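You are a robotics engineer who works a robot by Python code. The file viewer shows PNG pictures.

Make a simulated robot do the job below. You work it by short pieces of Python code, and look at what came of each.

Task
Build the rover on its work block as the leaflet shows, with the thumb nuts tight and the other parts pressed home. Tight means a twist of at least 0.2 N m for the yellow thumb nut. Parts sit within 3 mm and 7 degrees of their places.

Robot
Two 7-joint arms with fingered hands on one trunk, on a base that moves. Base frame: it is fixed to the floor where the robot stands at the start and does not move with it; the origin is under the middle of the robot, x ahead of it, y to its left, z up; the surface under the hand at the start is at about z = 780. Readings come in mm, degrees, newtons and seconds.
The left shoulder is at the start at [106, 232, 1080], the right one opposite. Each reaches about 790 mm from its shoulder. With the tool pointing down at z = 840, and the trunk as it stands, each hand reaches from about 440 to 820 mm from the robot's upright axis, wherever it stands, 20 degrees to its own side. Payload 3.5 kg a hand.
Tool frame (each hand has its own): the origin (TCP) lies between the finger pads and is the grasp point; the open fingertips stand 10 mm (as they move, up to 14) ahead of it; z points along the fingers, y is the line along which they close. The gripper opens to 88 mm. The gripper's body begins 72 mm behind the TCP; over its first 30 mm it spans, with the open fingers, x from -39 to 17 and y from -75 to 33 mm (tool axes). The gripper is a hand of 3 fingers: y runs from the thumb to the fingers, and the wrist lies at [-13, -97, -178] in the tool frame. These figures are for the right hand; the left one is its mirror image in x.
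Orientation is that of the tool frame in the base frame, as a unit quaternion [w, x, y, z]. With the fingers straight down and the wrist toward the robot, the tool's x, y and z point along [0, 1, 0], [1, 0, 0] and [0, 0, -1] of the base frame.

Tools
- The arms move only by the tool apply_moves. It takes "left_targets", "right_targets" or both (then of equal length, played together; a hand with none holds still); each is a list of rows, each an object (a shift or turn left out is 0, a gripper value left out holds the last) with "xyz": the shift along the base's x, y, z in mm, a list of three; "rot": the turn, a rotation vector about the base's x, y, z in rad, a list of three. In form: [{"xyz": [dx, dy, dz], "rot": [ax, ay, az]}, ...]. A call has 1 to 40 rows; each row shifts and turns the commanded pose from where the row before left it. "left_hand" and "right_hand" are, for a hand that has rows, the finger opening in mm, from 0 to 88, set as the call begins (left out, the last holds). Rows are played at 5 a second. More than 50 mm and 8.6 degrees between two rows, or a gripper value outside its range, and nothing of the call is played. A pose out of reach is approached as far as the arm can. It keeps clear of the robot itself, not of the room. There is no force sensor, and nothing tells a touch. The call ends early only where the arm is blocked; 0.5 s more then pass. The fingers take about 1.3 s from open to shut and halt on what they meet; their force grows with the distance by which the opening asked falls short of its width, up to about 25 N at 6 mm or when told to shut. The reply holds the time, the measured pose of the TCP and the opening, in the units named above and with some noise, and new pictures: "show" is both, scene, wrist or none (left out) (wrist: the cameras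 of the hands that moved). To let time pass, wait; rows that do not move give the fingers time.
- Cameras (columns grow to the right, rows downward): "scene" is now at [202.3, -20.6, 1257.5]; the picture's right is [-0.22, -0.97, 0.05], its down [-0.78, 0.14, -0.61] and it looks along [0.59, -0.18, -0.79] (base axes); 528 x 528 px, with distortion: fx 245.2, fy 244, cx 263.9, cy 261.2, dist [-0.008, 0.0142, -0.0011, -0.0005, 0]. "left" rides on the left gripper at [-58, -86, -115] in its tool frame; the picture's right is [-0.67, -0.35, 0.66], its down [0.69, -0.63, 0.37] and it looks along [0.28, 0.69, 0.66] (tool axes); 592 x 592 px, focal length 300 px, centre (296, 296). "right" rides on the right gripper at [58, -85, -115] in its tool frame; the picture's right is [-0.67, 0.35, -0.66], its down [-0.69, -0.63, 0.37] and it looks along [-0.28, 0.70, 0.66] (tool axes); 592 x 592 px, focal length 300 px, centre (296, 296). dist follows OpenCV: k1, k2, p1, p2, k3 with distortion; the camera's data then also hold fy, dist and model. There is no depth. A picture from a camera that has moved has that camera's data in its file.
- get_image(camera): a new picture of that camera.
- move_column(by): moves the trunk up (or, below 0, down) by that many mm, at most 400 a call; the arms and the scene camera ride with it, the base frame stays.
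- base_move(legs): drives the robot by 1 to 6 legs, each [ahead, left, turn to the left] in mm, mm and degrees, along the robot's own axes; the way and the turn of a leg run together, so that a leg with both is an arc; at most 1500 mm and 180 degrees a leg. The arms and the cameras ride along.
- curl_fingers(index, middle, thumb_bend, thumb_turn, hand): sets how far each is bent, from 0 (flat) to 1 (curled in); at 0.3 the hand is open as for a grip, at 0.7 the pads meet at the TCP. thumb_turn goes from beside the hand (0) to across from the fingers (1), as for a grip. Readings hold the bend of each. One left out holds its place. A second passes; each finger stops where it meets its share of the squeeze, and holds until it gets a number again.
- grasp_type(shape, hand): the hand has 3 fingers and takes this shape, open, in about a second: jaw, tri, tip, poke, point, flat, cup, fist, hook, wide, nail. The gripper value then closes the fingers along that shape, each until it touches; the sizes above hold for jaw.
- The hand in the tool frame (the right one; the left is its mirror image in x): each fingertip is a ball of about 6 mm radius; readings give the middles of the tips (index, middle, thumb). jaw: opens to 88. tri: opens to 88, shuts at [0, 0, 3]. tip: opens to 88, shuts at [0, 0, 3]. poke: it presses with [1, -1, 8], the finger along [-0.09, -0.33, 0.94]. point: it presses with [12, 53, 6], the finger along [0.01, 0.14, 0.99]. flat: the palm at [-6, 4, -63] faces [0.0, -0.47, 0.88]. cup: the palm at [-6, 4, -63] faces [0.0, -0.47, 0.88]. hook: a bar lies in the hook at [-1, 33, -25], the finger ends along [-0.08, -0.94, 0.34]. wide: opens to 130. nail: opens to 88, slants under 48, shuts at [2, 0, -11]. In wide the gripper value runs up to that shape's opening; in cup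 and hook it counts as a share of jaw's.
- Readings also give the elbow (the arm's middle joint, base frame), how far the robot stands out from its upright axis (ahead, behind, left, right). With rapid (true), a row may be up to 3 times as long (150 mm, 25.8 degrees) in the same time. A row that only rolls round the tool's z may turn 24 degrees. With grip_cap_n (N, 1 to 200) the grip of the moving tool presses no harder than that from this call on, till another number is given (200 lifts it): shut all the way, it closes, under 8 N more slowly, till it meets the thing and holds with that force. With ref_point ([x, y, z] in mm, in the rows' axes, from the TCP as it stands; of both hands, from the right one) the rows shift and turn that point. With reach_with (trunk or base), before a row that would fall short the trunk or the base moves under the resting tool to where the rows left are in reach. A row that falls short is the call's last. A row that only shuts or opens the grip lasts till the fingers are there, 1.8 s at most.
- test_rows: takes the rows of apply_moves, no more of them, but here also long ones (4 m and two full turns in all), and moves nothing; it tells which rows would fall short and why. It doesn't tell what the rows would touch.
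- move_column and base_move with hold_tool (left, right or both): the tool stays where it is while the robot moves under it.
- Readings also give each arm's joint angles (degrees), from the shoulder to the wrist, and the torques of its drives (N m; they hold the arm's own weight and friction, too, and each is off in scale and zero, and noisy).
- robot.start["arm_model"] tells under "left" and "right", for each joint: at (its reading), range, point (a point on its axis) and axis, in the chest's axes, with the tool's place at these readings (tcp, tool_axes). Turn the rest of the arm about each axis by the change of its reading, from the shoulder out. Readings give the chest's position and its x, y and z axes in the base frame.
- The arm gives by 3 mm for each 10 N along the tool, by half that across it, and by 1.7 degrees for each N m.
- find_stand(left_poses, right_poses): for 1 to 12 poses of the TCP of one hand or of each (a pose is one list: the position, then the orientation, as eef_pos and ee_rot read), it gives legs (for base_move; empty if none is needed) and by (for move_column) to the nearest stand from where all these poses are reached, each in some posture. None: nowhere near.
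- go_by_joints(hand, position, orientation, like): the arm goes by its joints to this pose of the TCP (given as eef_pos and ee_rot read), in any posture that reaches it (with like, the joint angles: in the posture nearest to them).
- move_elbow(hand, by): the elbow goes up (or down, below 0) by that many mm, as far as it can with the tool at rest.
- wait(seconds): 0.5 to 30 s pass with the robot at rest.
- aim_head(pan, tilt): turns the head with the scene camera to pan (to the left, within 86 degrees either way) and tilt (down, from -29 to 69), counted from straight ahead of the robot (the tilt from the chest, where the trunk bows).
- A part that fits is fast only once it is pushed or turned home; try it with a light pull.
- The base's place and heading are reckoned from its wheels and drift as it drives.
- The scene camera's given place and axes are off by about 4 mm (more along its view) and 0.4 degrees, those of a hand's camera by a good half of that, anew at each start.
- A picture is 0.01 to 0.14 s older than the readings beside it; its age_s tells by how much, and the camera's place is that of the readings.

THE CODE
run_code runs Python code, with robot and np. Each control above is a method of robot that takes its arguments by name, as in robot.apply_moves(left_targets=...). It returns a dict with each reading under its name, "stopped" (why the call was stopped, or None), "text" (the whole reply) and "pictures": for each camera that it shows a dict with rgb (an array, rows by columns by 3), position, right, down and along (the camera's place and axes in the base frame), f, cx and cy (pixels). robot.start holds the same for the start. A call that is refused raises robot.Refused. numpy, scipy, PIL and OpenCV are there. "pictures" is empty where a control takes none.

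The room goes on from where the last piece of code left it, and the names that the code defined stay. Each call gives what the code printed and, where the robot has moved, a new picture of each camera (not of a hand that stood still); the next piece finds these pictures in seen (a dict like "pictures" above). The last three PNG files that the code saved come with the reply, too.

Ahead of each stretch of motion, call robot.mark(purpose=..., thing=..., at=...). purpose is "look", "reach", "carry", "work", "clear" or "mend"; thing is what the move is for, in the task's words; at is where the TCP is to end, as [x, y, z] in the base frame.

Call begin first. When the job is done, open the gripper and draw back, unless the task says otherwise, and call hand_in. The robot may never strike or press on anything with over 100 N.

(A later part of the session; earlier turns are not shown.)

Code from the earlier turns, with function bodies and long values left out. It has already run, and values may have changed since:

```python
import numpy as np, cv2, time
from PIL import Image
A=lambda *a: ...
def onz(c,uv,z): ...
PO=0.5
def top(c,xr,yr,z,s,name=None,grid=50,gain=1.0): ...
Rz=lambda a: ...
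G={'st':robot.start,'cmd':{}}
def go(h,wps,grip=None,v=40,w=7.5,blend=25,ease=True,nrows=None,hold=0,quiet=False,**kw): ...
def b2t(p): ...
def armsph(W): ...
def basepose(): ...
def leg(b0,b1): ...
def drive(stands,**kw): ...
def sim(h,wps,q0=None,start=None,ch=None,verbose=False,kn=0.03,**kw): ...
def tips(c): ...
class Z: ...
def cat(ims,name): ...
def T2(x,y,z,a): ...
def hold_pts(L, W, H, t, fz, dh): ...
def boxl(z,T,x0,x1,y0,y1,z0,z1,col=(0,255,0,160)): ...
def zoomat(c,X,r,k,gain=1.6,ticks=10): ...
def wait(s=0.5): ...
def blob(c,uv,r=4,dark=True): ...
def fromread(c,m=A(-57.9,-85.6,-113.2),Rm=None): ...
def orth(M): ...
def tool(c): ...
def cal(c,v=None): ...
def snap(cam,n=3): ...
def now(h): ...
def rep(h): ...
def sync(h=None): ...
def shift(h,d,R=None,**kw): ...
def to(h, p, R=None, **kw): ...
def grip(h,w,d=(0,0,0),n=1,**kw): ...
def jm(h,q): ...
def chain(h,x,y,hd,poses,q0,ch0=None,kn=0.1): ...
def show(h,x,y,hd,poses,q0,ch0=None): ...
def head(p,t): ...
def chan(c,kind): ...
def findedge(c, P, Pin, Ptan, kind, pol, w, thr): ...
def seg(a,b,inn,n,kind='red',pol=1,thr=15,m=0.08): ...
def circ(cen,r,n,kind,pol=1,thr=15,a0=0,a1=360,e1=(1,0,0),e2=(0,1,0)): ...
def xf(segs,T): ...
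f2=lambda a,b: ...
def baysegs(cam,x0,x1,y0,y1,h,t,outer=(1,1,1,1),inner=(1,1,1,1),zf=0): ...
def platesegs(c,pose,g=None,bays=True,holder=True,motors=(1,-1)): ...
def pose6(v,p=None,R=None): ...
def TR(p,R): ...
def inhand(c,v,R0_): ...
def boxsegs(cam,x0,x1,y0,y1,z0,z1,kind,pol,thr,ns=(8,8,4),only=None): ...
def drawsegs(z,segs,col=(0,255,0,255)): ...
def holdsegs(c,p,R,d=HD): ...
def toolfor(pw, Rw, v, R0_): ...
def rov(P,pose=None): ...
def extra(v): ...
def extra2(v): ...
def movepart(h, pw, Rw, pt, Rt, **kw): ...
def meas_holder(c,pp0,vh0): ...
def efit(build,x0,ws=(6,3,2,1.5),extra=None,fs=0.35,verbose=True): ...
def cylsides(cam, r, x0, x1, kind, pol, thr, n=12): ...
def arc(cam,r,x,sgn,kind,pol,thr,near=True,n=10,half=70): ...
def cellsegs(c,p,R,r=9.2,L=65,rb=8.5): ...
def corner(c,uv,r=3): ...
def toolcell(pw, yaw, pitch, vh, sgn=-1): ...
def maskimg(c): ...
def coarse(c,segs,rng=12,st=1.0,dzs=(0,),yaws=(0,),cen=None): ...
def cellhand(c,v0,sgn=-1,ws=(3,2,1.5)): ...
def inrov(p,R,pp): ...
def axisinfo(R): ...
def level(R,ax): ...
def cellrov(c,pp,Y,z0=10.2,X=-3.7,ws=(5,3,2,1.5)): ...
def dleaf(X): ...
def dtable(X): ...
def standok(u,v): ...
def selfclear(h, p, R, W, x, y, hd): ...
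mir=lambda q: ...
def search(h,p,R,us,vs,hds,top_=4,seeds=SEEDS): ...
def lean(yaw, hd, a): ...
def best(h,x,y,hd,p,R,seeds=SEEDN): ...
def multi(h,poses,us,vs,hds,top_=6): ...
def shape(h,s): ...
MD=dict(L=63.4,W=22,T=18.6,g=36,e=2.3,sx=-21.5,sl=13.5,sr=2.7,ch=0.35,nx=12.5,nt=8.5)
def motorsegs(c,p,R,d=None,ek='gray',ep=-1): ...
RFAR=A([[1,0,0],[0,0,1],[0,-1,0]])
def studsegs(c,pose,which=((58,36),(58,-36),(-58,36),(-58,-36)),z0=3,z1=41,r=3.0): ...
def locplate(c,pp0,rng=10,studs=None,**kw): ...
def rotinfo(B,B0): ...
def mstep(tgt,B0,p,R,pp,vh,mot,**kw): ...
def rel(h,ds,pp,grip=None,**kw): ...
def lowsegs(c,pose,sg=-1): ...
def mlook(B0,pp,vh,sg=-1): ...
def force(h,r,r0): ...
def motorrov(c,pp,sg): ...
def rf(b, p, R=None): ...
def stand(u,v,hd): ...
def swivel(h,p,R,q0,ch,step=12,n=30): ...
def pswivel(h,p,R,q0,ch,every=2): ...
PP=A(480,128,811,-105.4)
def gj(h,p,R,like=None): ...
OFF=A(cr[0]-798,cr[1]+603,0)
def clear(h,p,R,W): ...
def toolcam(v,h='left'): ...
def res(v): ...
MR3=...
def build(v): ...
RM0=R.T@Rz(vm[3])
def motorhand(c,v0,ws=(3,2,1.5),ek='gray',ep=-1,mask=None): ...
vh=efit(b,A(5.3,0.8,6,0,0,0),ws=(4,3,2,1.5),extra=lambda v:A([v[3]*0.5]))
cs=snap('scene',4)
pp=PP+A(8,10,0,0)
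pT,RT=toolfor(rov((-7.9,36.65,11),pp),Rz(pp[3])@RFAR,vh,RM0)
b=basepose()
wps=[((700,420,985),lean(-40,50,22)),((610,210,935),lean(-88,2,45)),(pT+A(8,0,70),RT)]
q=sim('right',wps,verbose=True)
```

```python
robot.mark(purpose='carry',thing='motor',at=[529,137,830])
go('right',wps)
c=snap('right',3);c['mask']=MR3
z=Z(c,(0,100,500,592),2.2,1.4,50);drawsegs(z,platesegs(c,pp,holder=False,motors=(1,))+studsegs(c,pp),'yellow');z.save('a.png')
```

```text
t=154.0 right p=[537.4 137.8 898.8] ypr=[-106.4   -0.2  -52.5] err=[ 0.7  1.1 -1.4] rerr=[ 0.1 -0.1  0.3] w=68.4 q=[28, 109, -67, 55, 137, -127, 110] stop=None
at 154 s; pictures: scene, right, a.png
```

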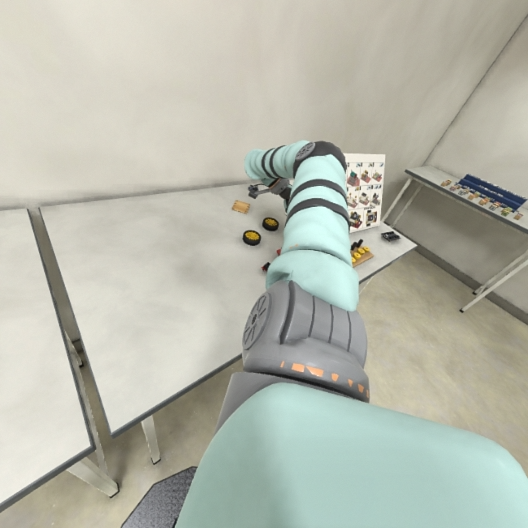

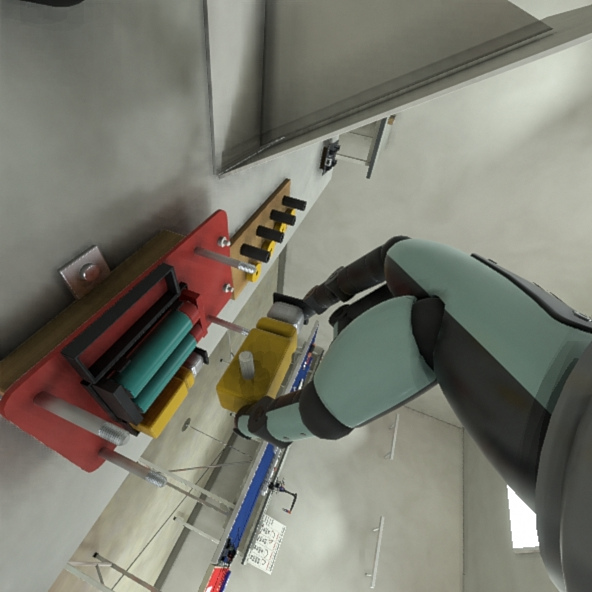

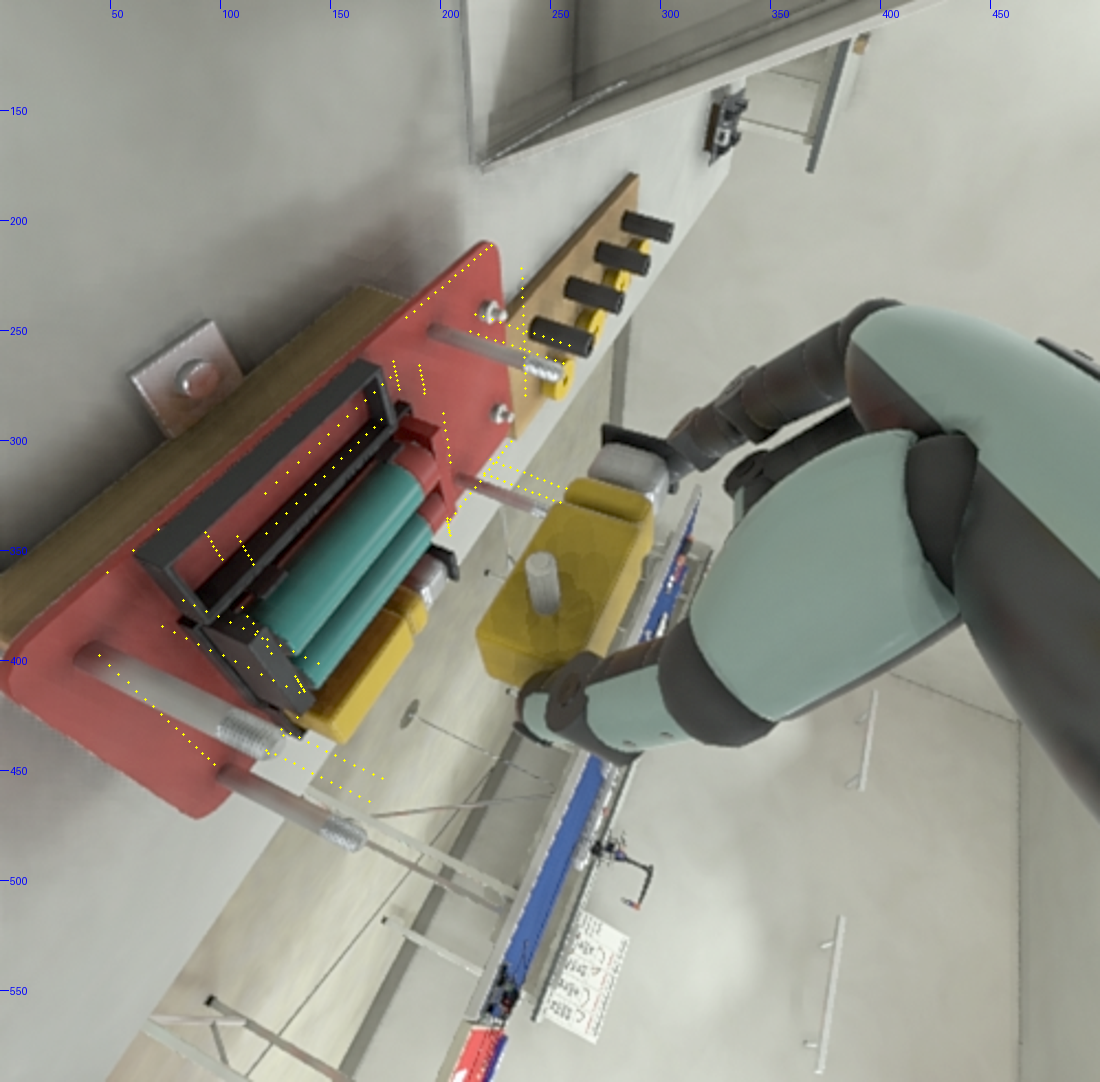

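```python
MMR=[[(592,270),(400,232),(325,270),(300,292),(268,288),(262,316),(240,335),(212,385),(218,412),(232,414),(228,445),(280,462),(592,592)]]
c['mask']=MMR
# initial guess from stud bases
pts={(58,36):(196,250),(-58,36):(40,398),(-58,-36):(101,451)}
obs=np.array([onz(c,A(v),811)[:2] for v in pts.values()]);print(obs)
mod=np.array([(Rz(-105.4)@A(k[0],k[1],0))[:2] for k in pts]);print(obs-mod)
pp=np.r_[(obs-mod).mean(0),811,-105.4]
pp=locplate(c,pp,8,{},holder=False,motors=(1,))
vh2,bb,(p,R)=motorhand(c,vh);a,B=inrov(p,R,pp);print('motor',a,rotinfo(B,RFAR))
z=Z(c,(0,190,330,500),3.4,1.4,50);drawsegs(z,G['segs'](pp),'yellow');drawsegs(z,bb(vh2)[0][1]);z.save('a.png')
```

```text
[[516.33  85.72]
 [544.07 196.82]
 [474.66 214.76]]
[[497.03 151.2 ]
 [493.96 150.46]
 [493.96 149.28]]
fit [ 493.9   149.41  810.12 -104.54] n 180 / 246 med 0.24 sd [0.08 0.02 0.06 0.03]
fit [ 4.19  1.76  7.88 -0.16 -8.07 -0.79] n 58 / 200 med 0.06 sd [0.05 0.05 0.08 0.13 0.21 0.12]
motor [ 1.9  41.26 80.56] [-5.42  0.7  -1.04]
at 154 s; pictures: a.png
```

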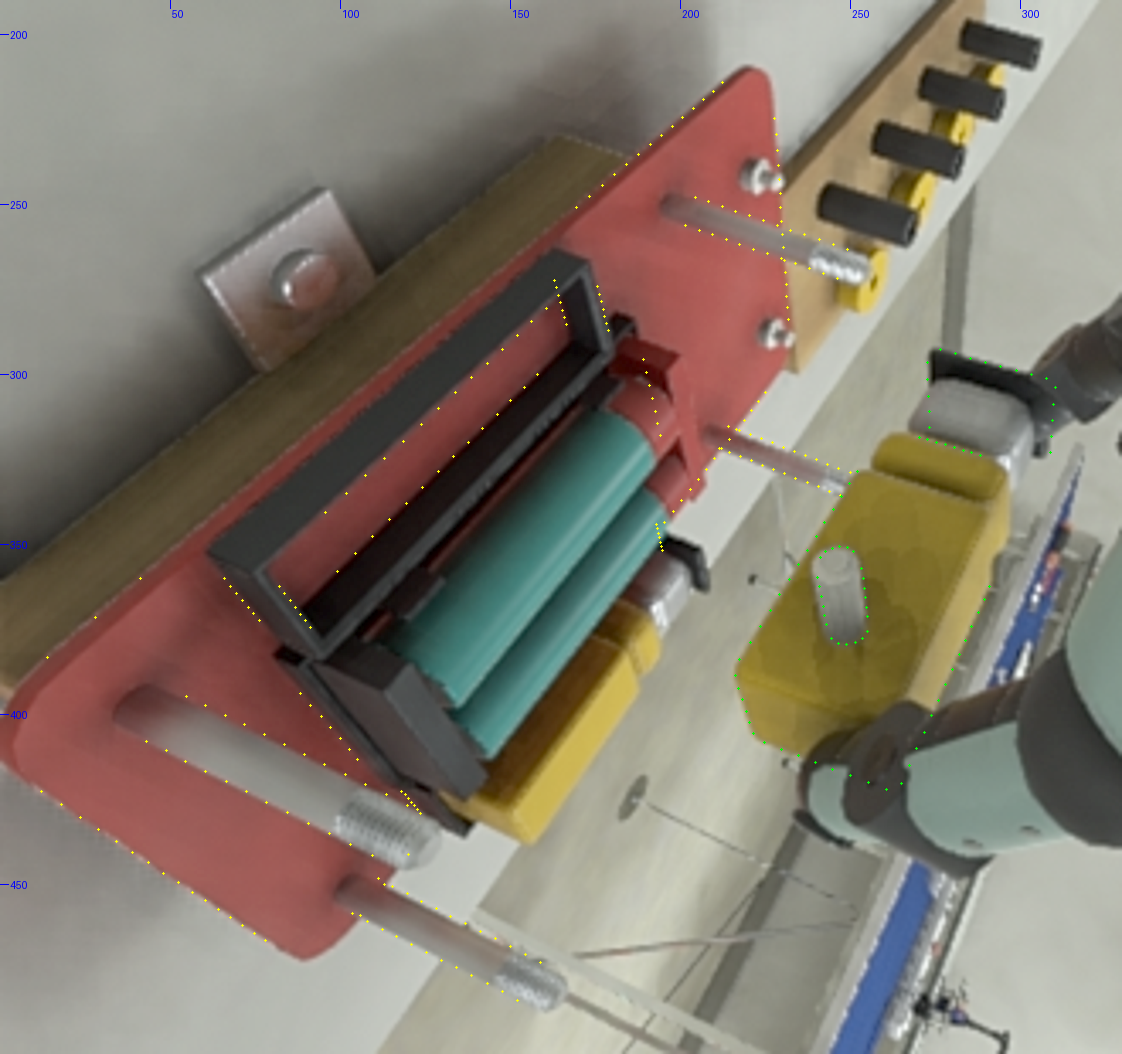

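```python
vh=vh2
def mlookR(pp,vh):
    c=snap('right',3);c['mask']=MMR;d,a,s=coarse(c,lowsegs(c,pp,1),2,0.5,(-1,0,1))
    pp=efit(lambda v:[(c,lowsegs(c,v,1))],pp+np.r_[d,0],ws=(3,2,1.5),verbose=True)
    vh,b,(p,R)=motorhand(c,vh,ws=(4,2,1.5));a,B=inrov(p,R,pp);print('motor',a,rotinfo(B,RFAR),G['st']['right_joint torques'])
    z=Z(c,(110,230,360,480),4.4,1.6,20);drawsegs(z,lowsegs(c,pp,1),'yellow');drawsegs(z,b(vh)[0][1]);z.save('a.png');G['c']=c
    return p,R,pp,vh
pn,Rn=now('right');Rt=Rz(pp[3])@RFAR;D=Rt@R.T
pc,Rc=G['cmd']['right']
def cmdfor(tg): return (pc+rov(tg,pp)+D@(pn-p)-pn, D@Rc)
wps=[cmdfor((-1,38.5,58)),cmdfor((-4.5,37.5,25))]
sim('right',wps,v=20)
go('right',wps,v=20,blend=8)
p,R,pp,vh=mlookR(pp,vh)
```

```text
sim right rows 5 ok True clear leaf/wall/table [113. 280.  81.] jointmargin 28 q [  24.  107.  -67.   62.  133. -114.  113.] elbow [ 469.  337. 1121.]
t=155.3 right p=[534.8 143.6 845. ] ypr=[-105.7    0.4  -47. ] err=[ 0.9 -0.6  0.1] rerr=[ 0.  -0.1 -0. ] w=68.4 q=[25, 108, -69, 62, 133, -112, 112] stop=None
fit [ 493.75  149.45  810.37 -104.52] n 156 / 214 med 0.21 sd [0.07 0.02 0.05 0.03]
fit [ 4.42  1.72  8.11 -0.2  -8.89 -0.68] n 48 / 200 med 0.18 sd [0.06 0.05 0.09 0.14 0.22 0.13]
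motor [-2.93 38.2  25.87] [-0.77 -0.12 -0.37] [1.98, 11.3, 2.27, -3.68, -0.56, -0.47, -0.05]
at 155 s; pictures: scene, right, a.png
```

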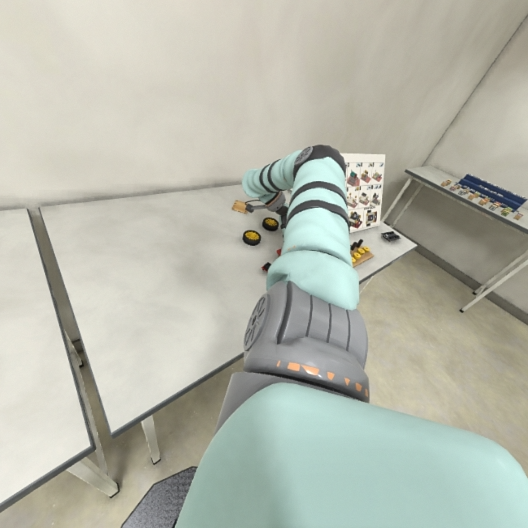

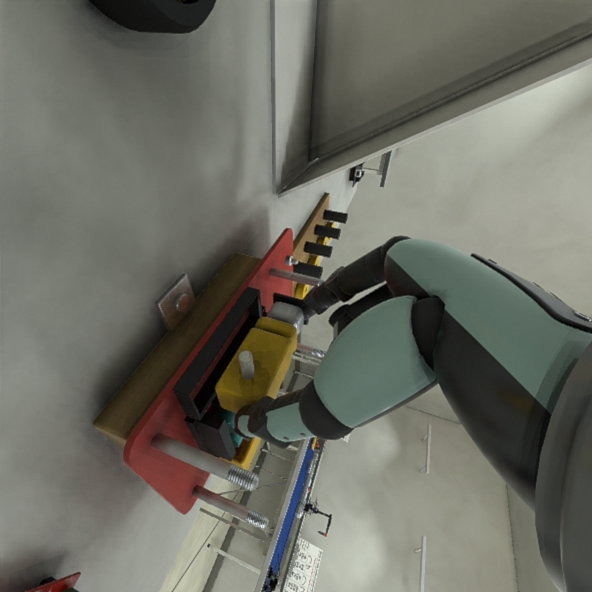

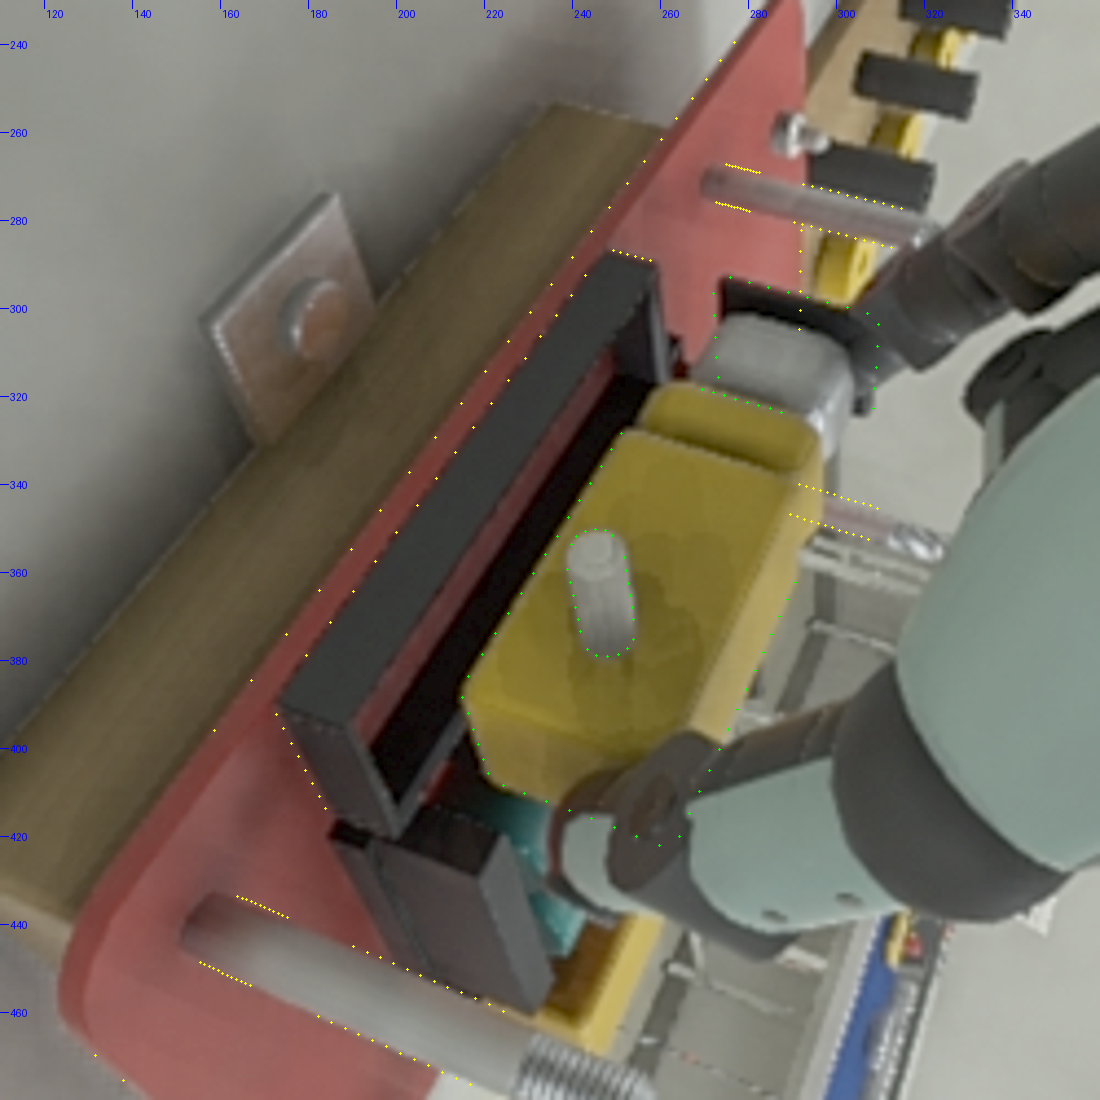

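```python
movepart('right',p,R,rov((-7.9,36.65,20.5),pp),Rz(pp[3])@RFAR)
p,R,pp,vh=mlookR(pp,vh);r0=G['st']
```

```text
t=156.0 right p=[534.3 149.4 839.5] ypr=[-105.1    0.3  -46.3] err=[ 0.8 -0.1 -0.1] rerr=[-0.  -0.   0.2] w=68.4 q=[24, 109, -69, 65, 132, -111, 113] stop=None
fit [ 494.06  149.11  809.79 -104.59] n 143 / 214 med 0.14 sd [0.07 0.02 0.05 0.03]
fit [ 4.38  1.71  8.04 -0.28 -8.31 -0.59] n 56 / 200 med 0.16 sd [0.05 0.05 0.08 0.14 0.25 0.12]
motor [-8.65 36.06 20.97] [ 0.49 -0.2   0.3 ] [2.7, 11.0, 2.59, -4.14, -0.43, -0.61, -0.02]
at 156 s; pictures: scene, right, a.png
```

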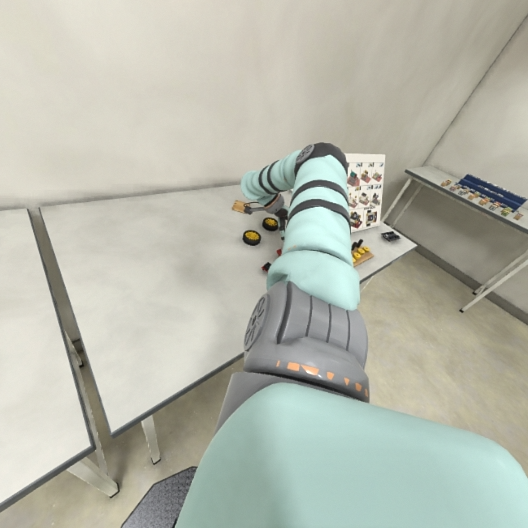

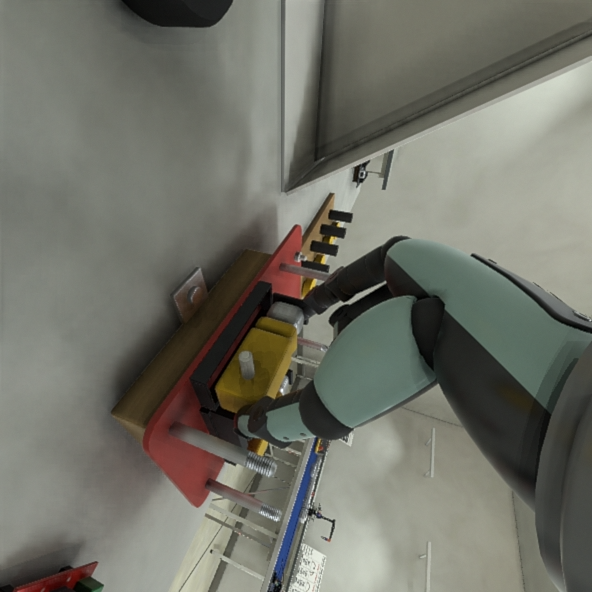

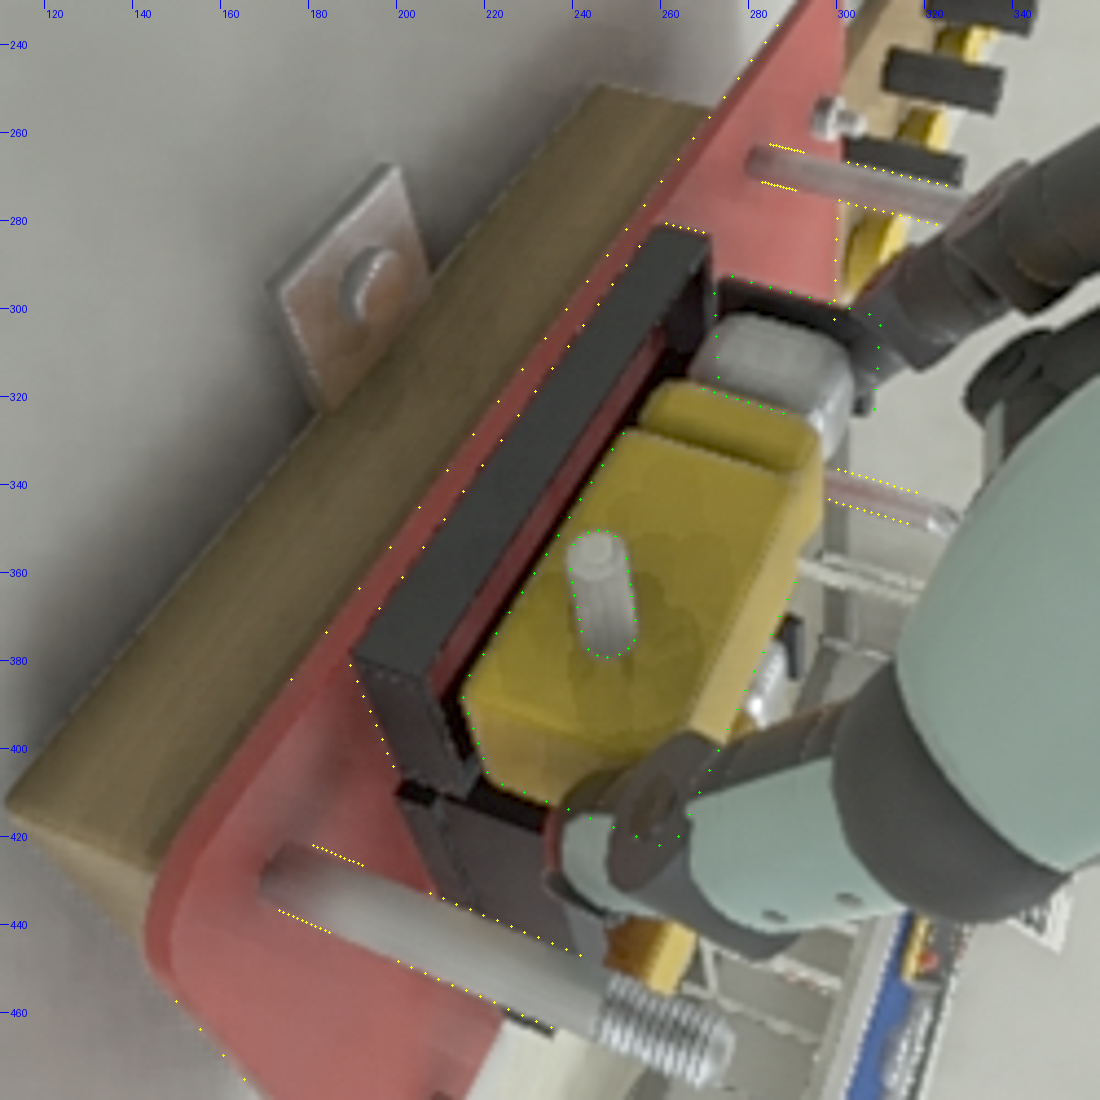

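```python
rel('right',[(0.7,0.5,-1.5),(0.7,0.5,-4),(0.7,0.5,-6.5)],pp)
print(force('right',G['st'],r0))
p,R,pp,vh=mlookR(pp,vh)
```

```text
t=156.8 right p=[534.1 149.2 835.9] ypr=[-105.2    0.4  -46.3] err=[0.3 0.6 2.8] rerr=[-0.1  0.   0.2] w=68.4 q=[24, 108, -69, 64, 132, -111, 113] stop=None
[ 1.3  2.4 -3.5]
fit [ 494.    149.7   810.41 -104.48] n 125 / 214 med 0.19 sd [0.07 0.03 0.05 0.04]
fit [ 3.49  1.74  7.8  -0.15 -8.86 -1.06] n 19 / 200 med 0.08 sd [0.18 0.05 0.18 0.44 1.04 0.33]
motor [-7.83 35.7  17.55] [-0.1   0.18  0.36] [3.57, 9.44, 3.11, -3.07, 0.42, 0.18, 0.05]
at 157 s; pictures: scene, right, a.png
```

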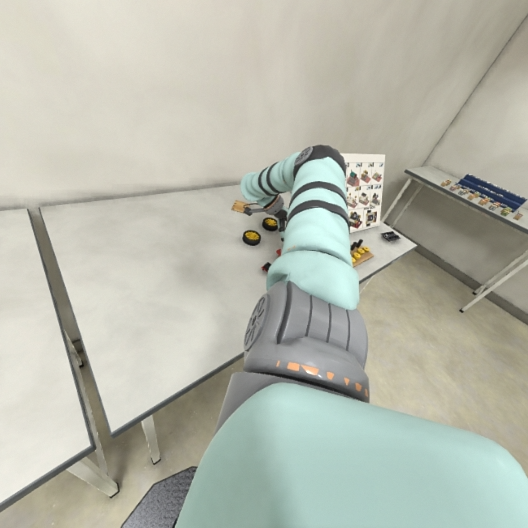

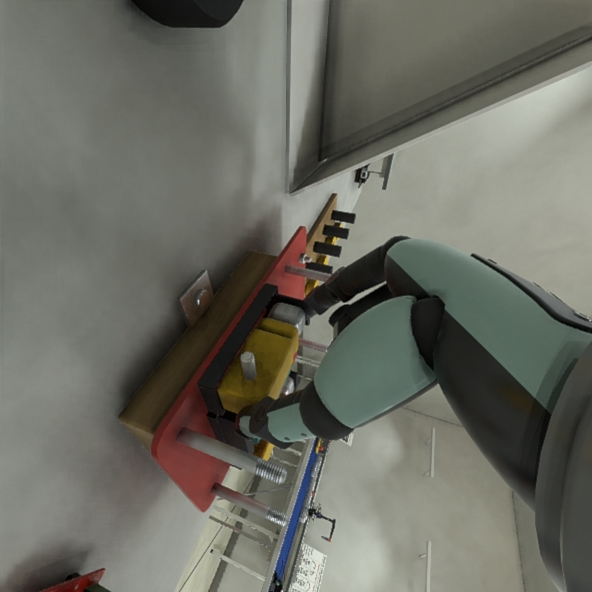

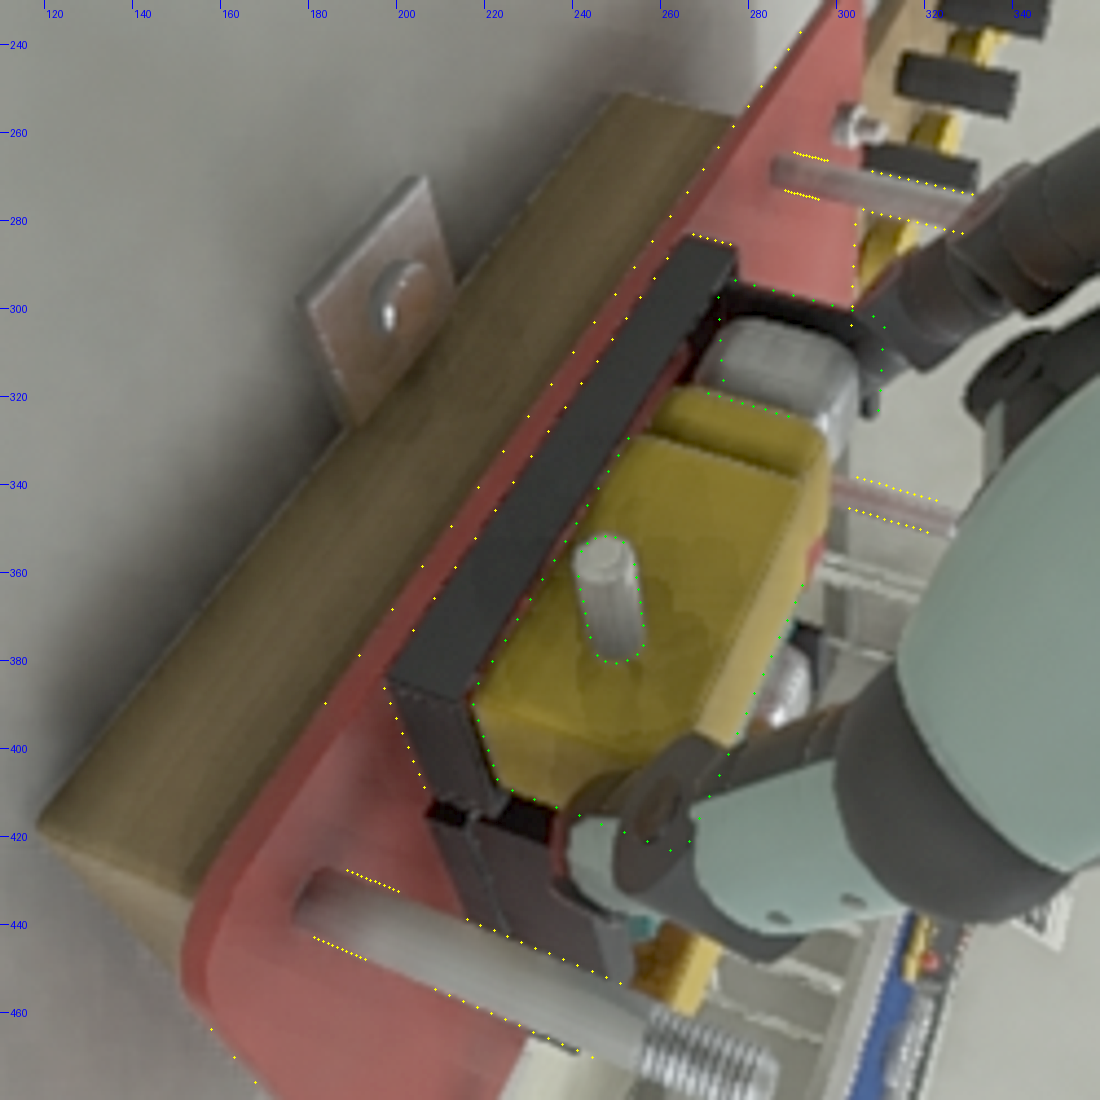

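```python
rel('right',[(0,0.3,2.5),(0,1.3,2.5),(0,1.3,0)],pp)
print(force('right',G['st'],r0))
p,R,pp,vh=mlookR(pp,vh)
```

```text
t=157.6 right p=[534.6 148.9 835.8] ypr=[-105.2    0.3  -46.3] err=[-0.5  0.6  2.7] rerr=[-0.   0.   0.1] w=68.4 q=[24, 108, -68, 64, 132, -111, 113] stop=None
[ 1.9 -0.2 -3.7]
fit [ 494.11  149.66  810.44 -104.39] n 130 / 214 med 0.23 sd [0.08 0.03 0.05 0.04]
fit [ 3.19  1.74  8.01 -0.38 -8.84 -1.05] n 18 / 200 med 0.04 sd [0.18 0.05 0.19 0.45 1.19 0.33]
motor [-7.56 35.78 17.53] [-0.07  0.05  0.38] [3.38, 9.82, 3.03, -3.44, -0.1, 0.21, 0.05]
at 158 s; pictures: scene, a.png
```

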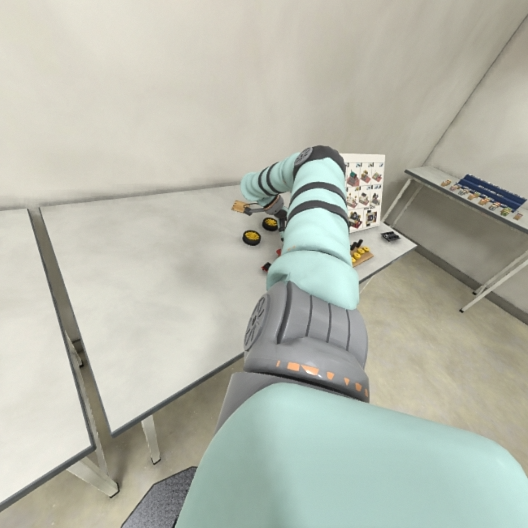

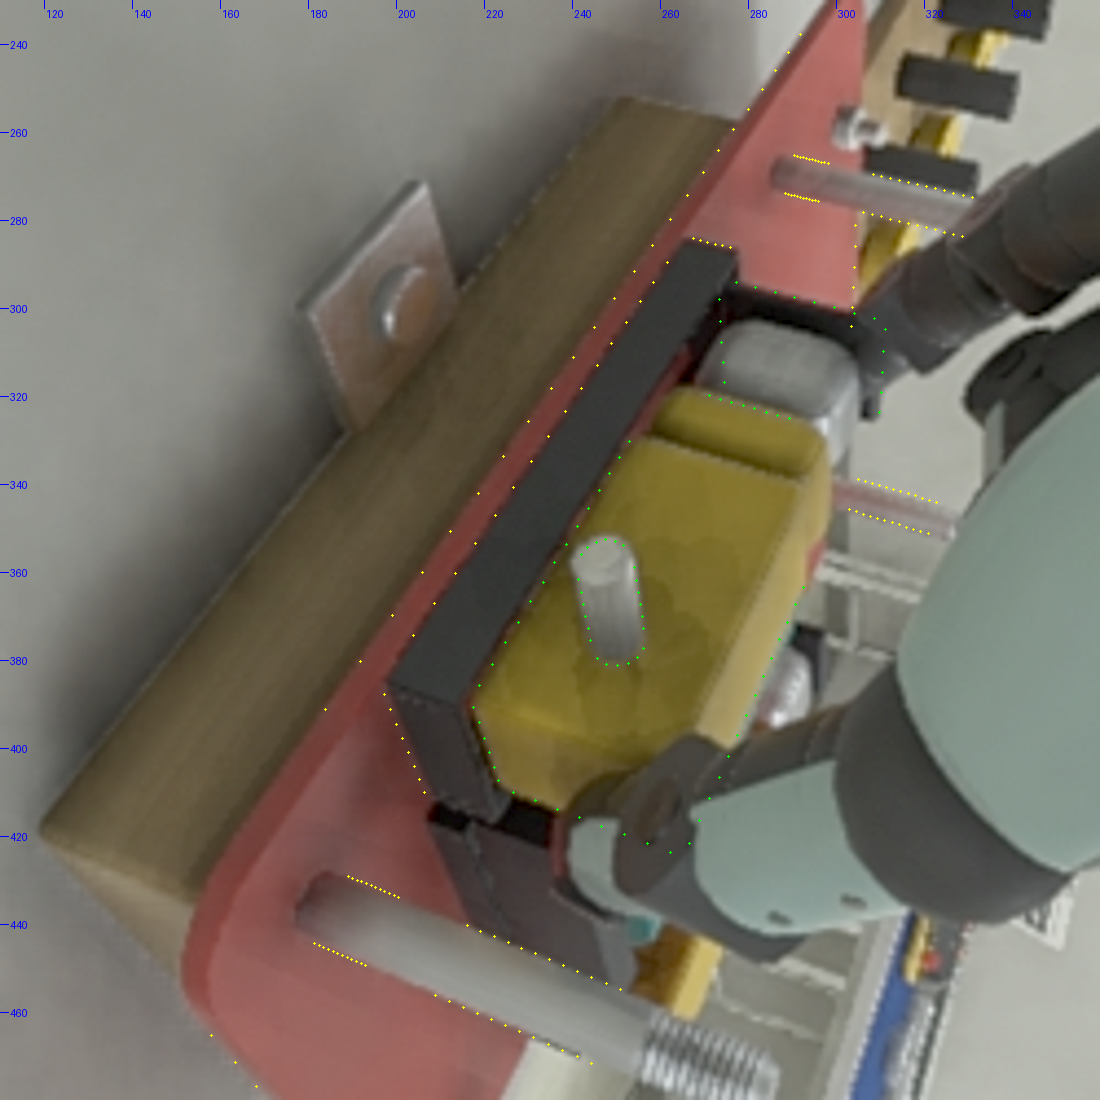

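```python
c=snap('right',5);c['mask']=MMR
v=vh.copy()
v,b,(p,R)=motorhand(c,v,ws=(4,3,2,1.5))
E=G['E'][0]
z=Z(c,(190,270,320,430),8,1.8,10)
for (u,v_),ok in zip(E[0],E[2]):
    if ok:
        x=(u-190)*8;y=(v_-270)*8;z.d.ellipse([x-2,y-2,x+2,y+2],fill='lime')
z.save('a.png');print(MD, PO, G['hmask'])
print(inrov(p,R,pp)[0],rotinfo(inrov(p,R,pp)[1],RFAR))
```

```text
fit [ 3.09  1.73  8.01 -0.44 -8.08 -1.09] n 20 / 200 med 0.07 sd [0.16 0.05 0.18 0.45 0.53 0.34]
{'L': 62.6745, 'W': 21.52752080047256, 'T': 18.6, 'g': 35.76905854241162, 'e': 2.2361049481213997, 'sx': -20.945557124716938, 'sl': 13.893649666035522, 'sr': 2.622079433634941, 'ch': 0.2338135102865603, 'nx': 12.886557913782843, 'nt': 8.5} 0.5 [[(592, 270), (400, 232), (325, 270), (296, 296), (314, 308), (314, 375), (276, 395), (262, 395), (252, 408), (236, 412), (228, 445), (280, 462), (592, 592)]]
[-7.57 35.72 17.6 ] [0.69 0.05 0.46]
at 158 s; pictures: a.png
```

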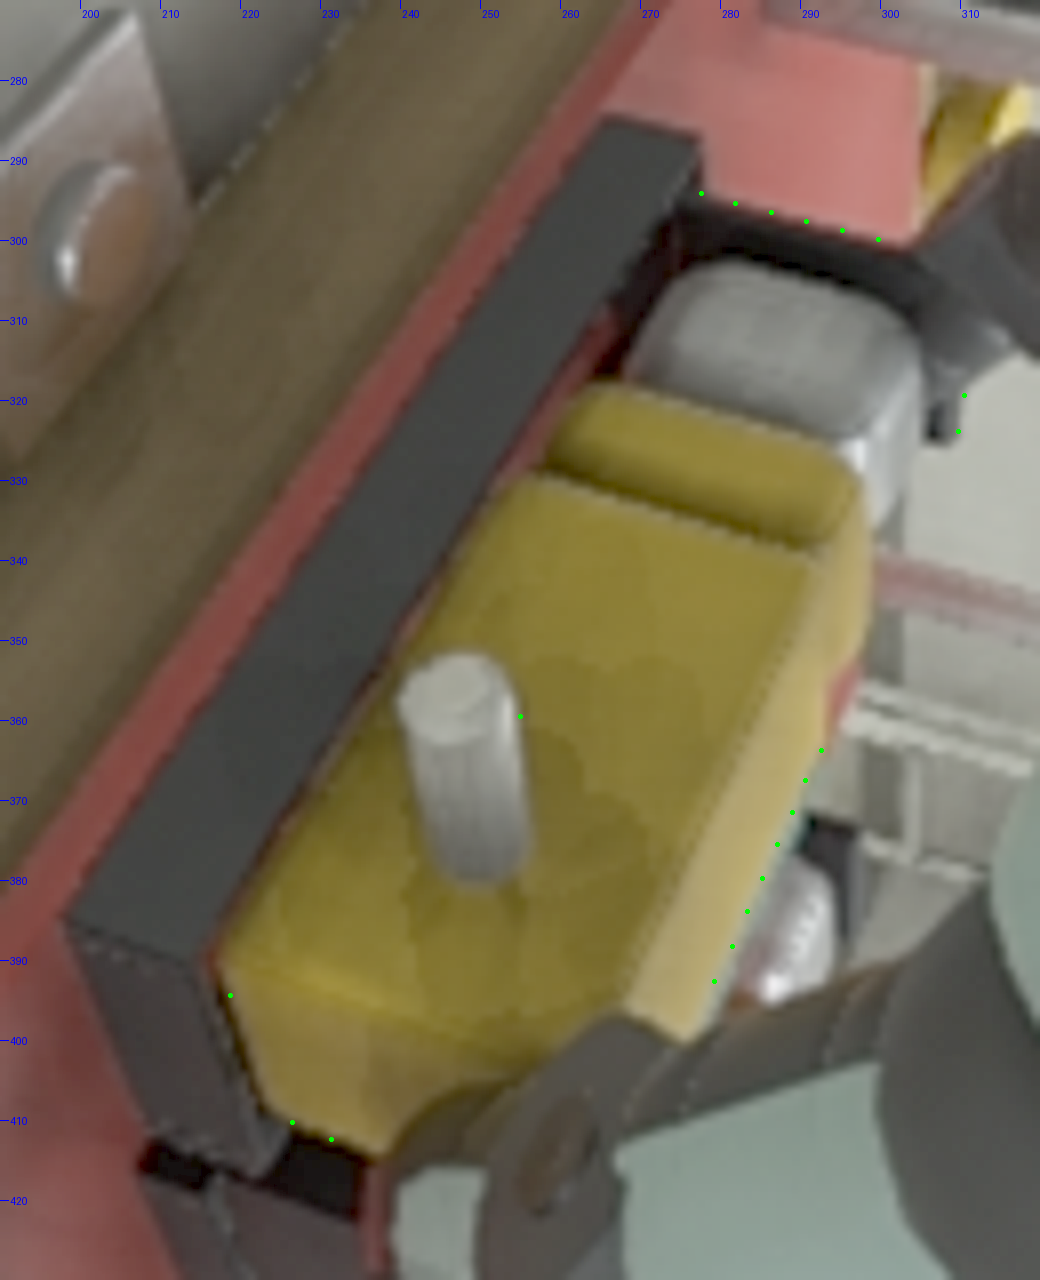

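```python
_ms=motorsegs
def motorsegs(c,p,R,d=None,ek='gray',ep=-1):
    return [s[:5]+((12 if (s[5]<1e8 and s[3]=='yel') else s[5]),) for s in _ms(c,p,R,d,ek,ep)]
rel('right',[(0,0,4.5),(-0.2,0.8,4.5)],pp)
print(force('right',G['st'],r0))
p,R,pp,vh=mlookR(pp,vh)
```

```text
t=158.2 right p=[537.7 148.2 837.1] ypr=[-105.2    0.3  -46.3] err=[ 1.8 -0.1 -0.5] rerr=[ 0.  -0.1  0.1] w=68.5 q=[25, 108, -68, 64, 132, -111, 113] stop=None
[-0.3 -1.  -0.8]
fit [ 495.59  149.4   810.09 -104.44] n 135 / 214 med 0.21 sd [0.08 0.03 0.05 0.03]
fit [ 4.2   1.71  8.08 -0.21 -8.96 -0.97] n 72 / 200 med 0.23 sd [0.05 0.05 0.08 0.14 0.21 0.13]
motor [-7.63 38.08 18.36] [-0.11  0.19  0.25] [2.19, 11.29, 2.34, -3.94, -0.58, -0.46, -0.06]
at 158 s; pictures: scene, a.png
```

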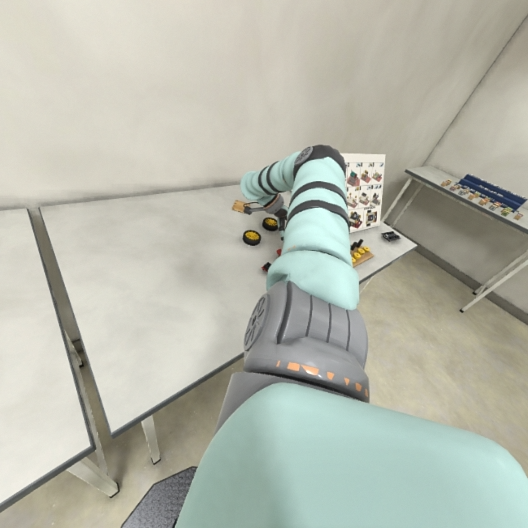

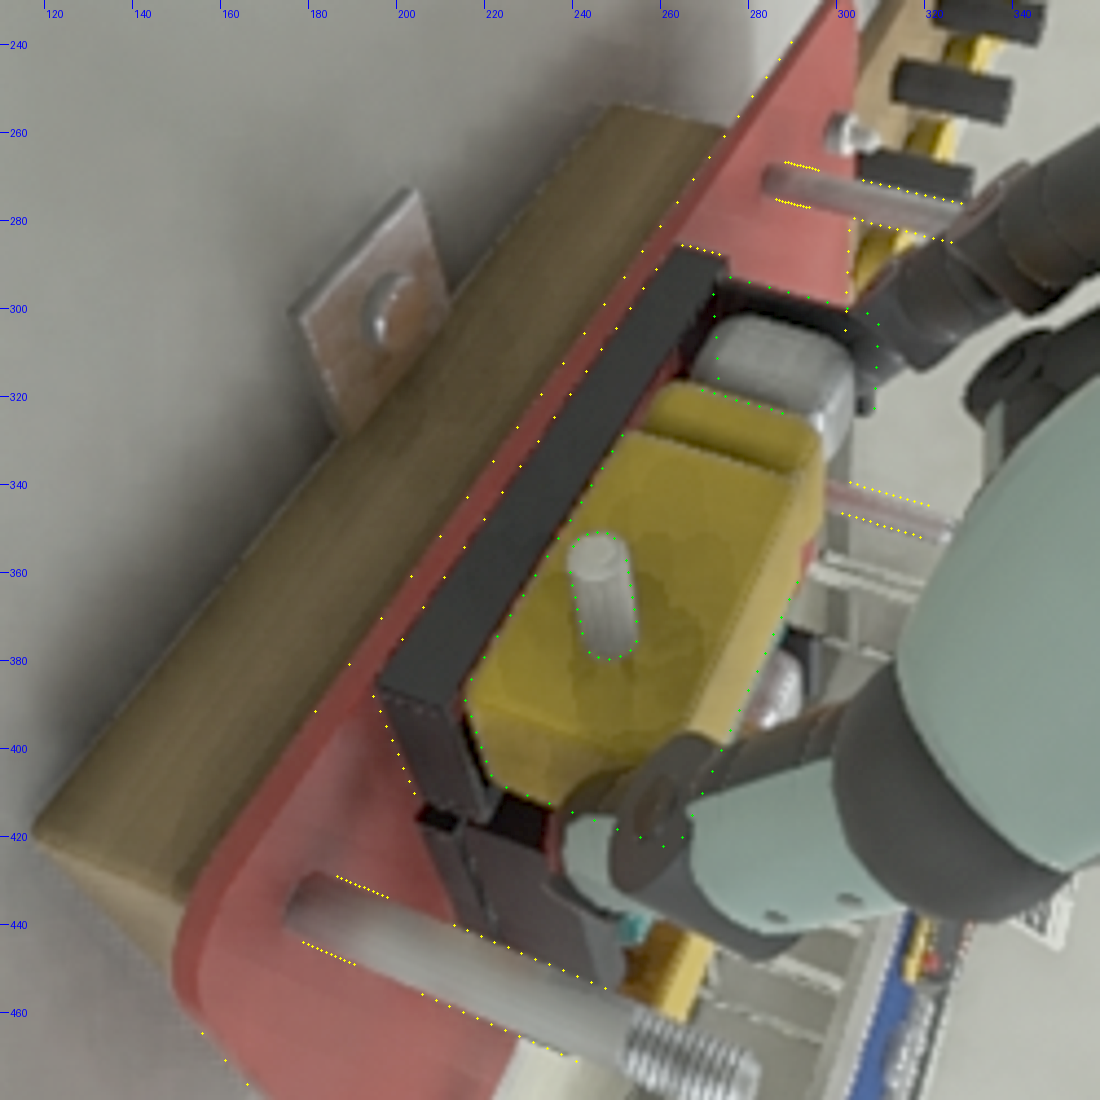

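```python
rel('right',[(-0.1,-0.9,0),(-0.1,-0.9,-2),(-0.1,-0.9,-4.5)],pp)
print(force('right',G['st'],r0))
p,R,pp,vh=mlookR(pp,vh)
```

```text
t=159.0 right p=[535.4 148.9 836.4] ypr=[-105.2    0.5  -46.3] err=[0.3 0.2 3.3] rerr=[-0.2 -0.   0.1] w=68.4 q=[24, 108, -68, 64, 132, -111, 113] stop=None
[-0.6  3.4 -4.8]
fit [ 494.11  149.52  810.67 -104.48] n 136 / 214 med 0.23 sd [0.08 0.03 0.05 0.04]
fit [ 3.64  1.73  7.27 -0.07 -7.31 -1.09] n 70 / 200 med 0.05 sd [0.05 0.05 0.08 0.12 0.2  0.12]
motor [-7.92 37.36 18.06] [1.5  0.16 0.25] [2.6, 9.09, 2.62, -2.58, 0.78, 0.26, 0.02]
at 159 s; pictures: scene, a.png
```

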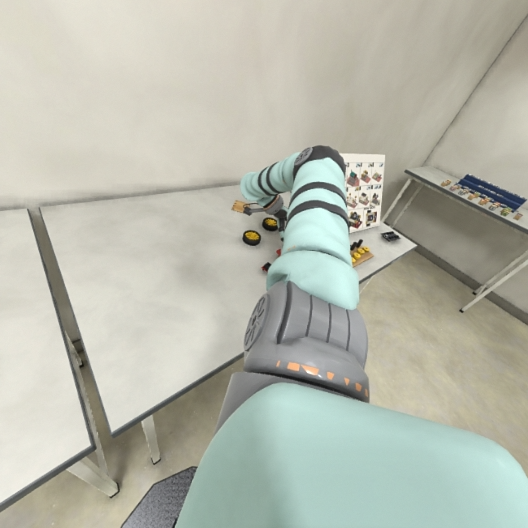

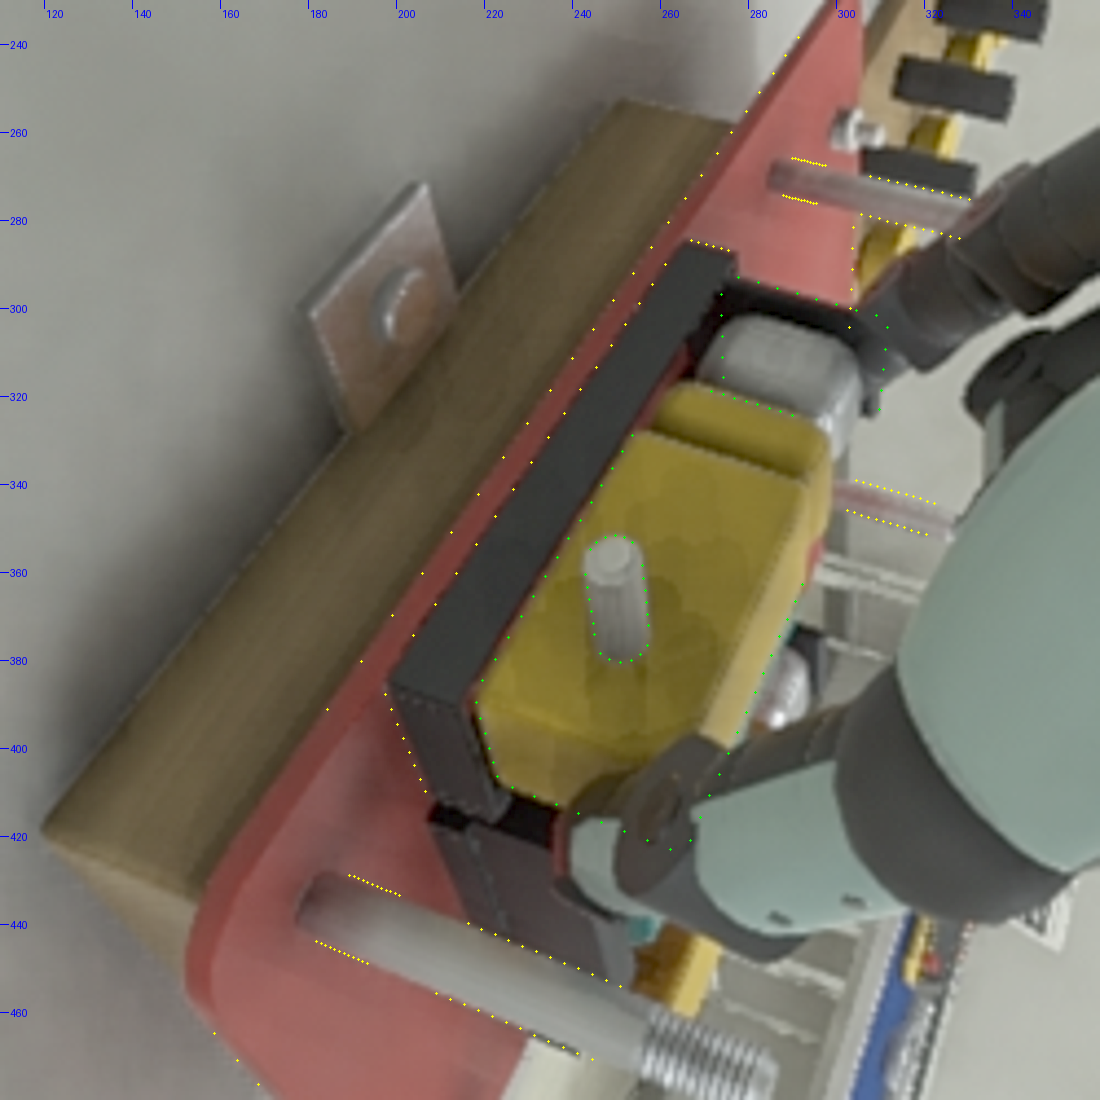

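```python
rel('right',[(0,-0.8,1.5),(0,-1.6,1.5),(0,-1.6,0.5),(0,-1.2,-1)],pp)
print(force('right',G['st'],r0))
p,R,pp,vh=mlookR(pp,vh)
```

```text
t=160.9 right p=[535.  149.8 831. ] ypr=[-105.1    0.2  -46.3] err=[ 1.1  0.9 -1.1] rerr=[ 0.1 -0.1  0.2] w=64.7 q=[24, 108, -68, 64, 132, -110, 113] stop=None
[ 0.8  0.6 -0. ]
fit [ 495.89  150.29  808.44 -104.7 ] n 122 / 214 med 0.21 sd [0.08 0.02 0.05 0.03]
fit [ 3.3   1.74  6.85 -0.33  4.3  -0.85] n 40 / 200 med 0.25 sd [0.07 0.05 0.12 0.38 0.32 0.24]
motor [-7.75 35.29 15.41] [13.11  0.03  0.64] [2.74, 11.77, 2.88, -3.55, -0.32, -0.39, 0.03]
at 161 s; pictures: scene, right, a.png
```

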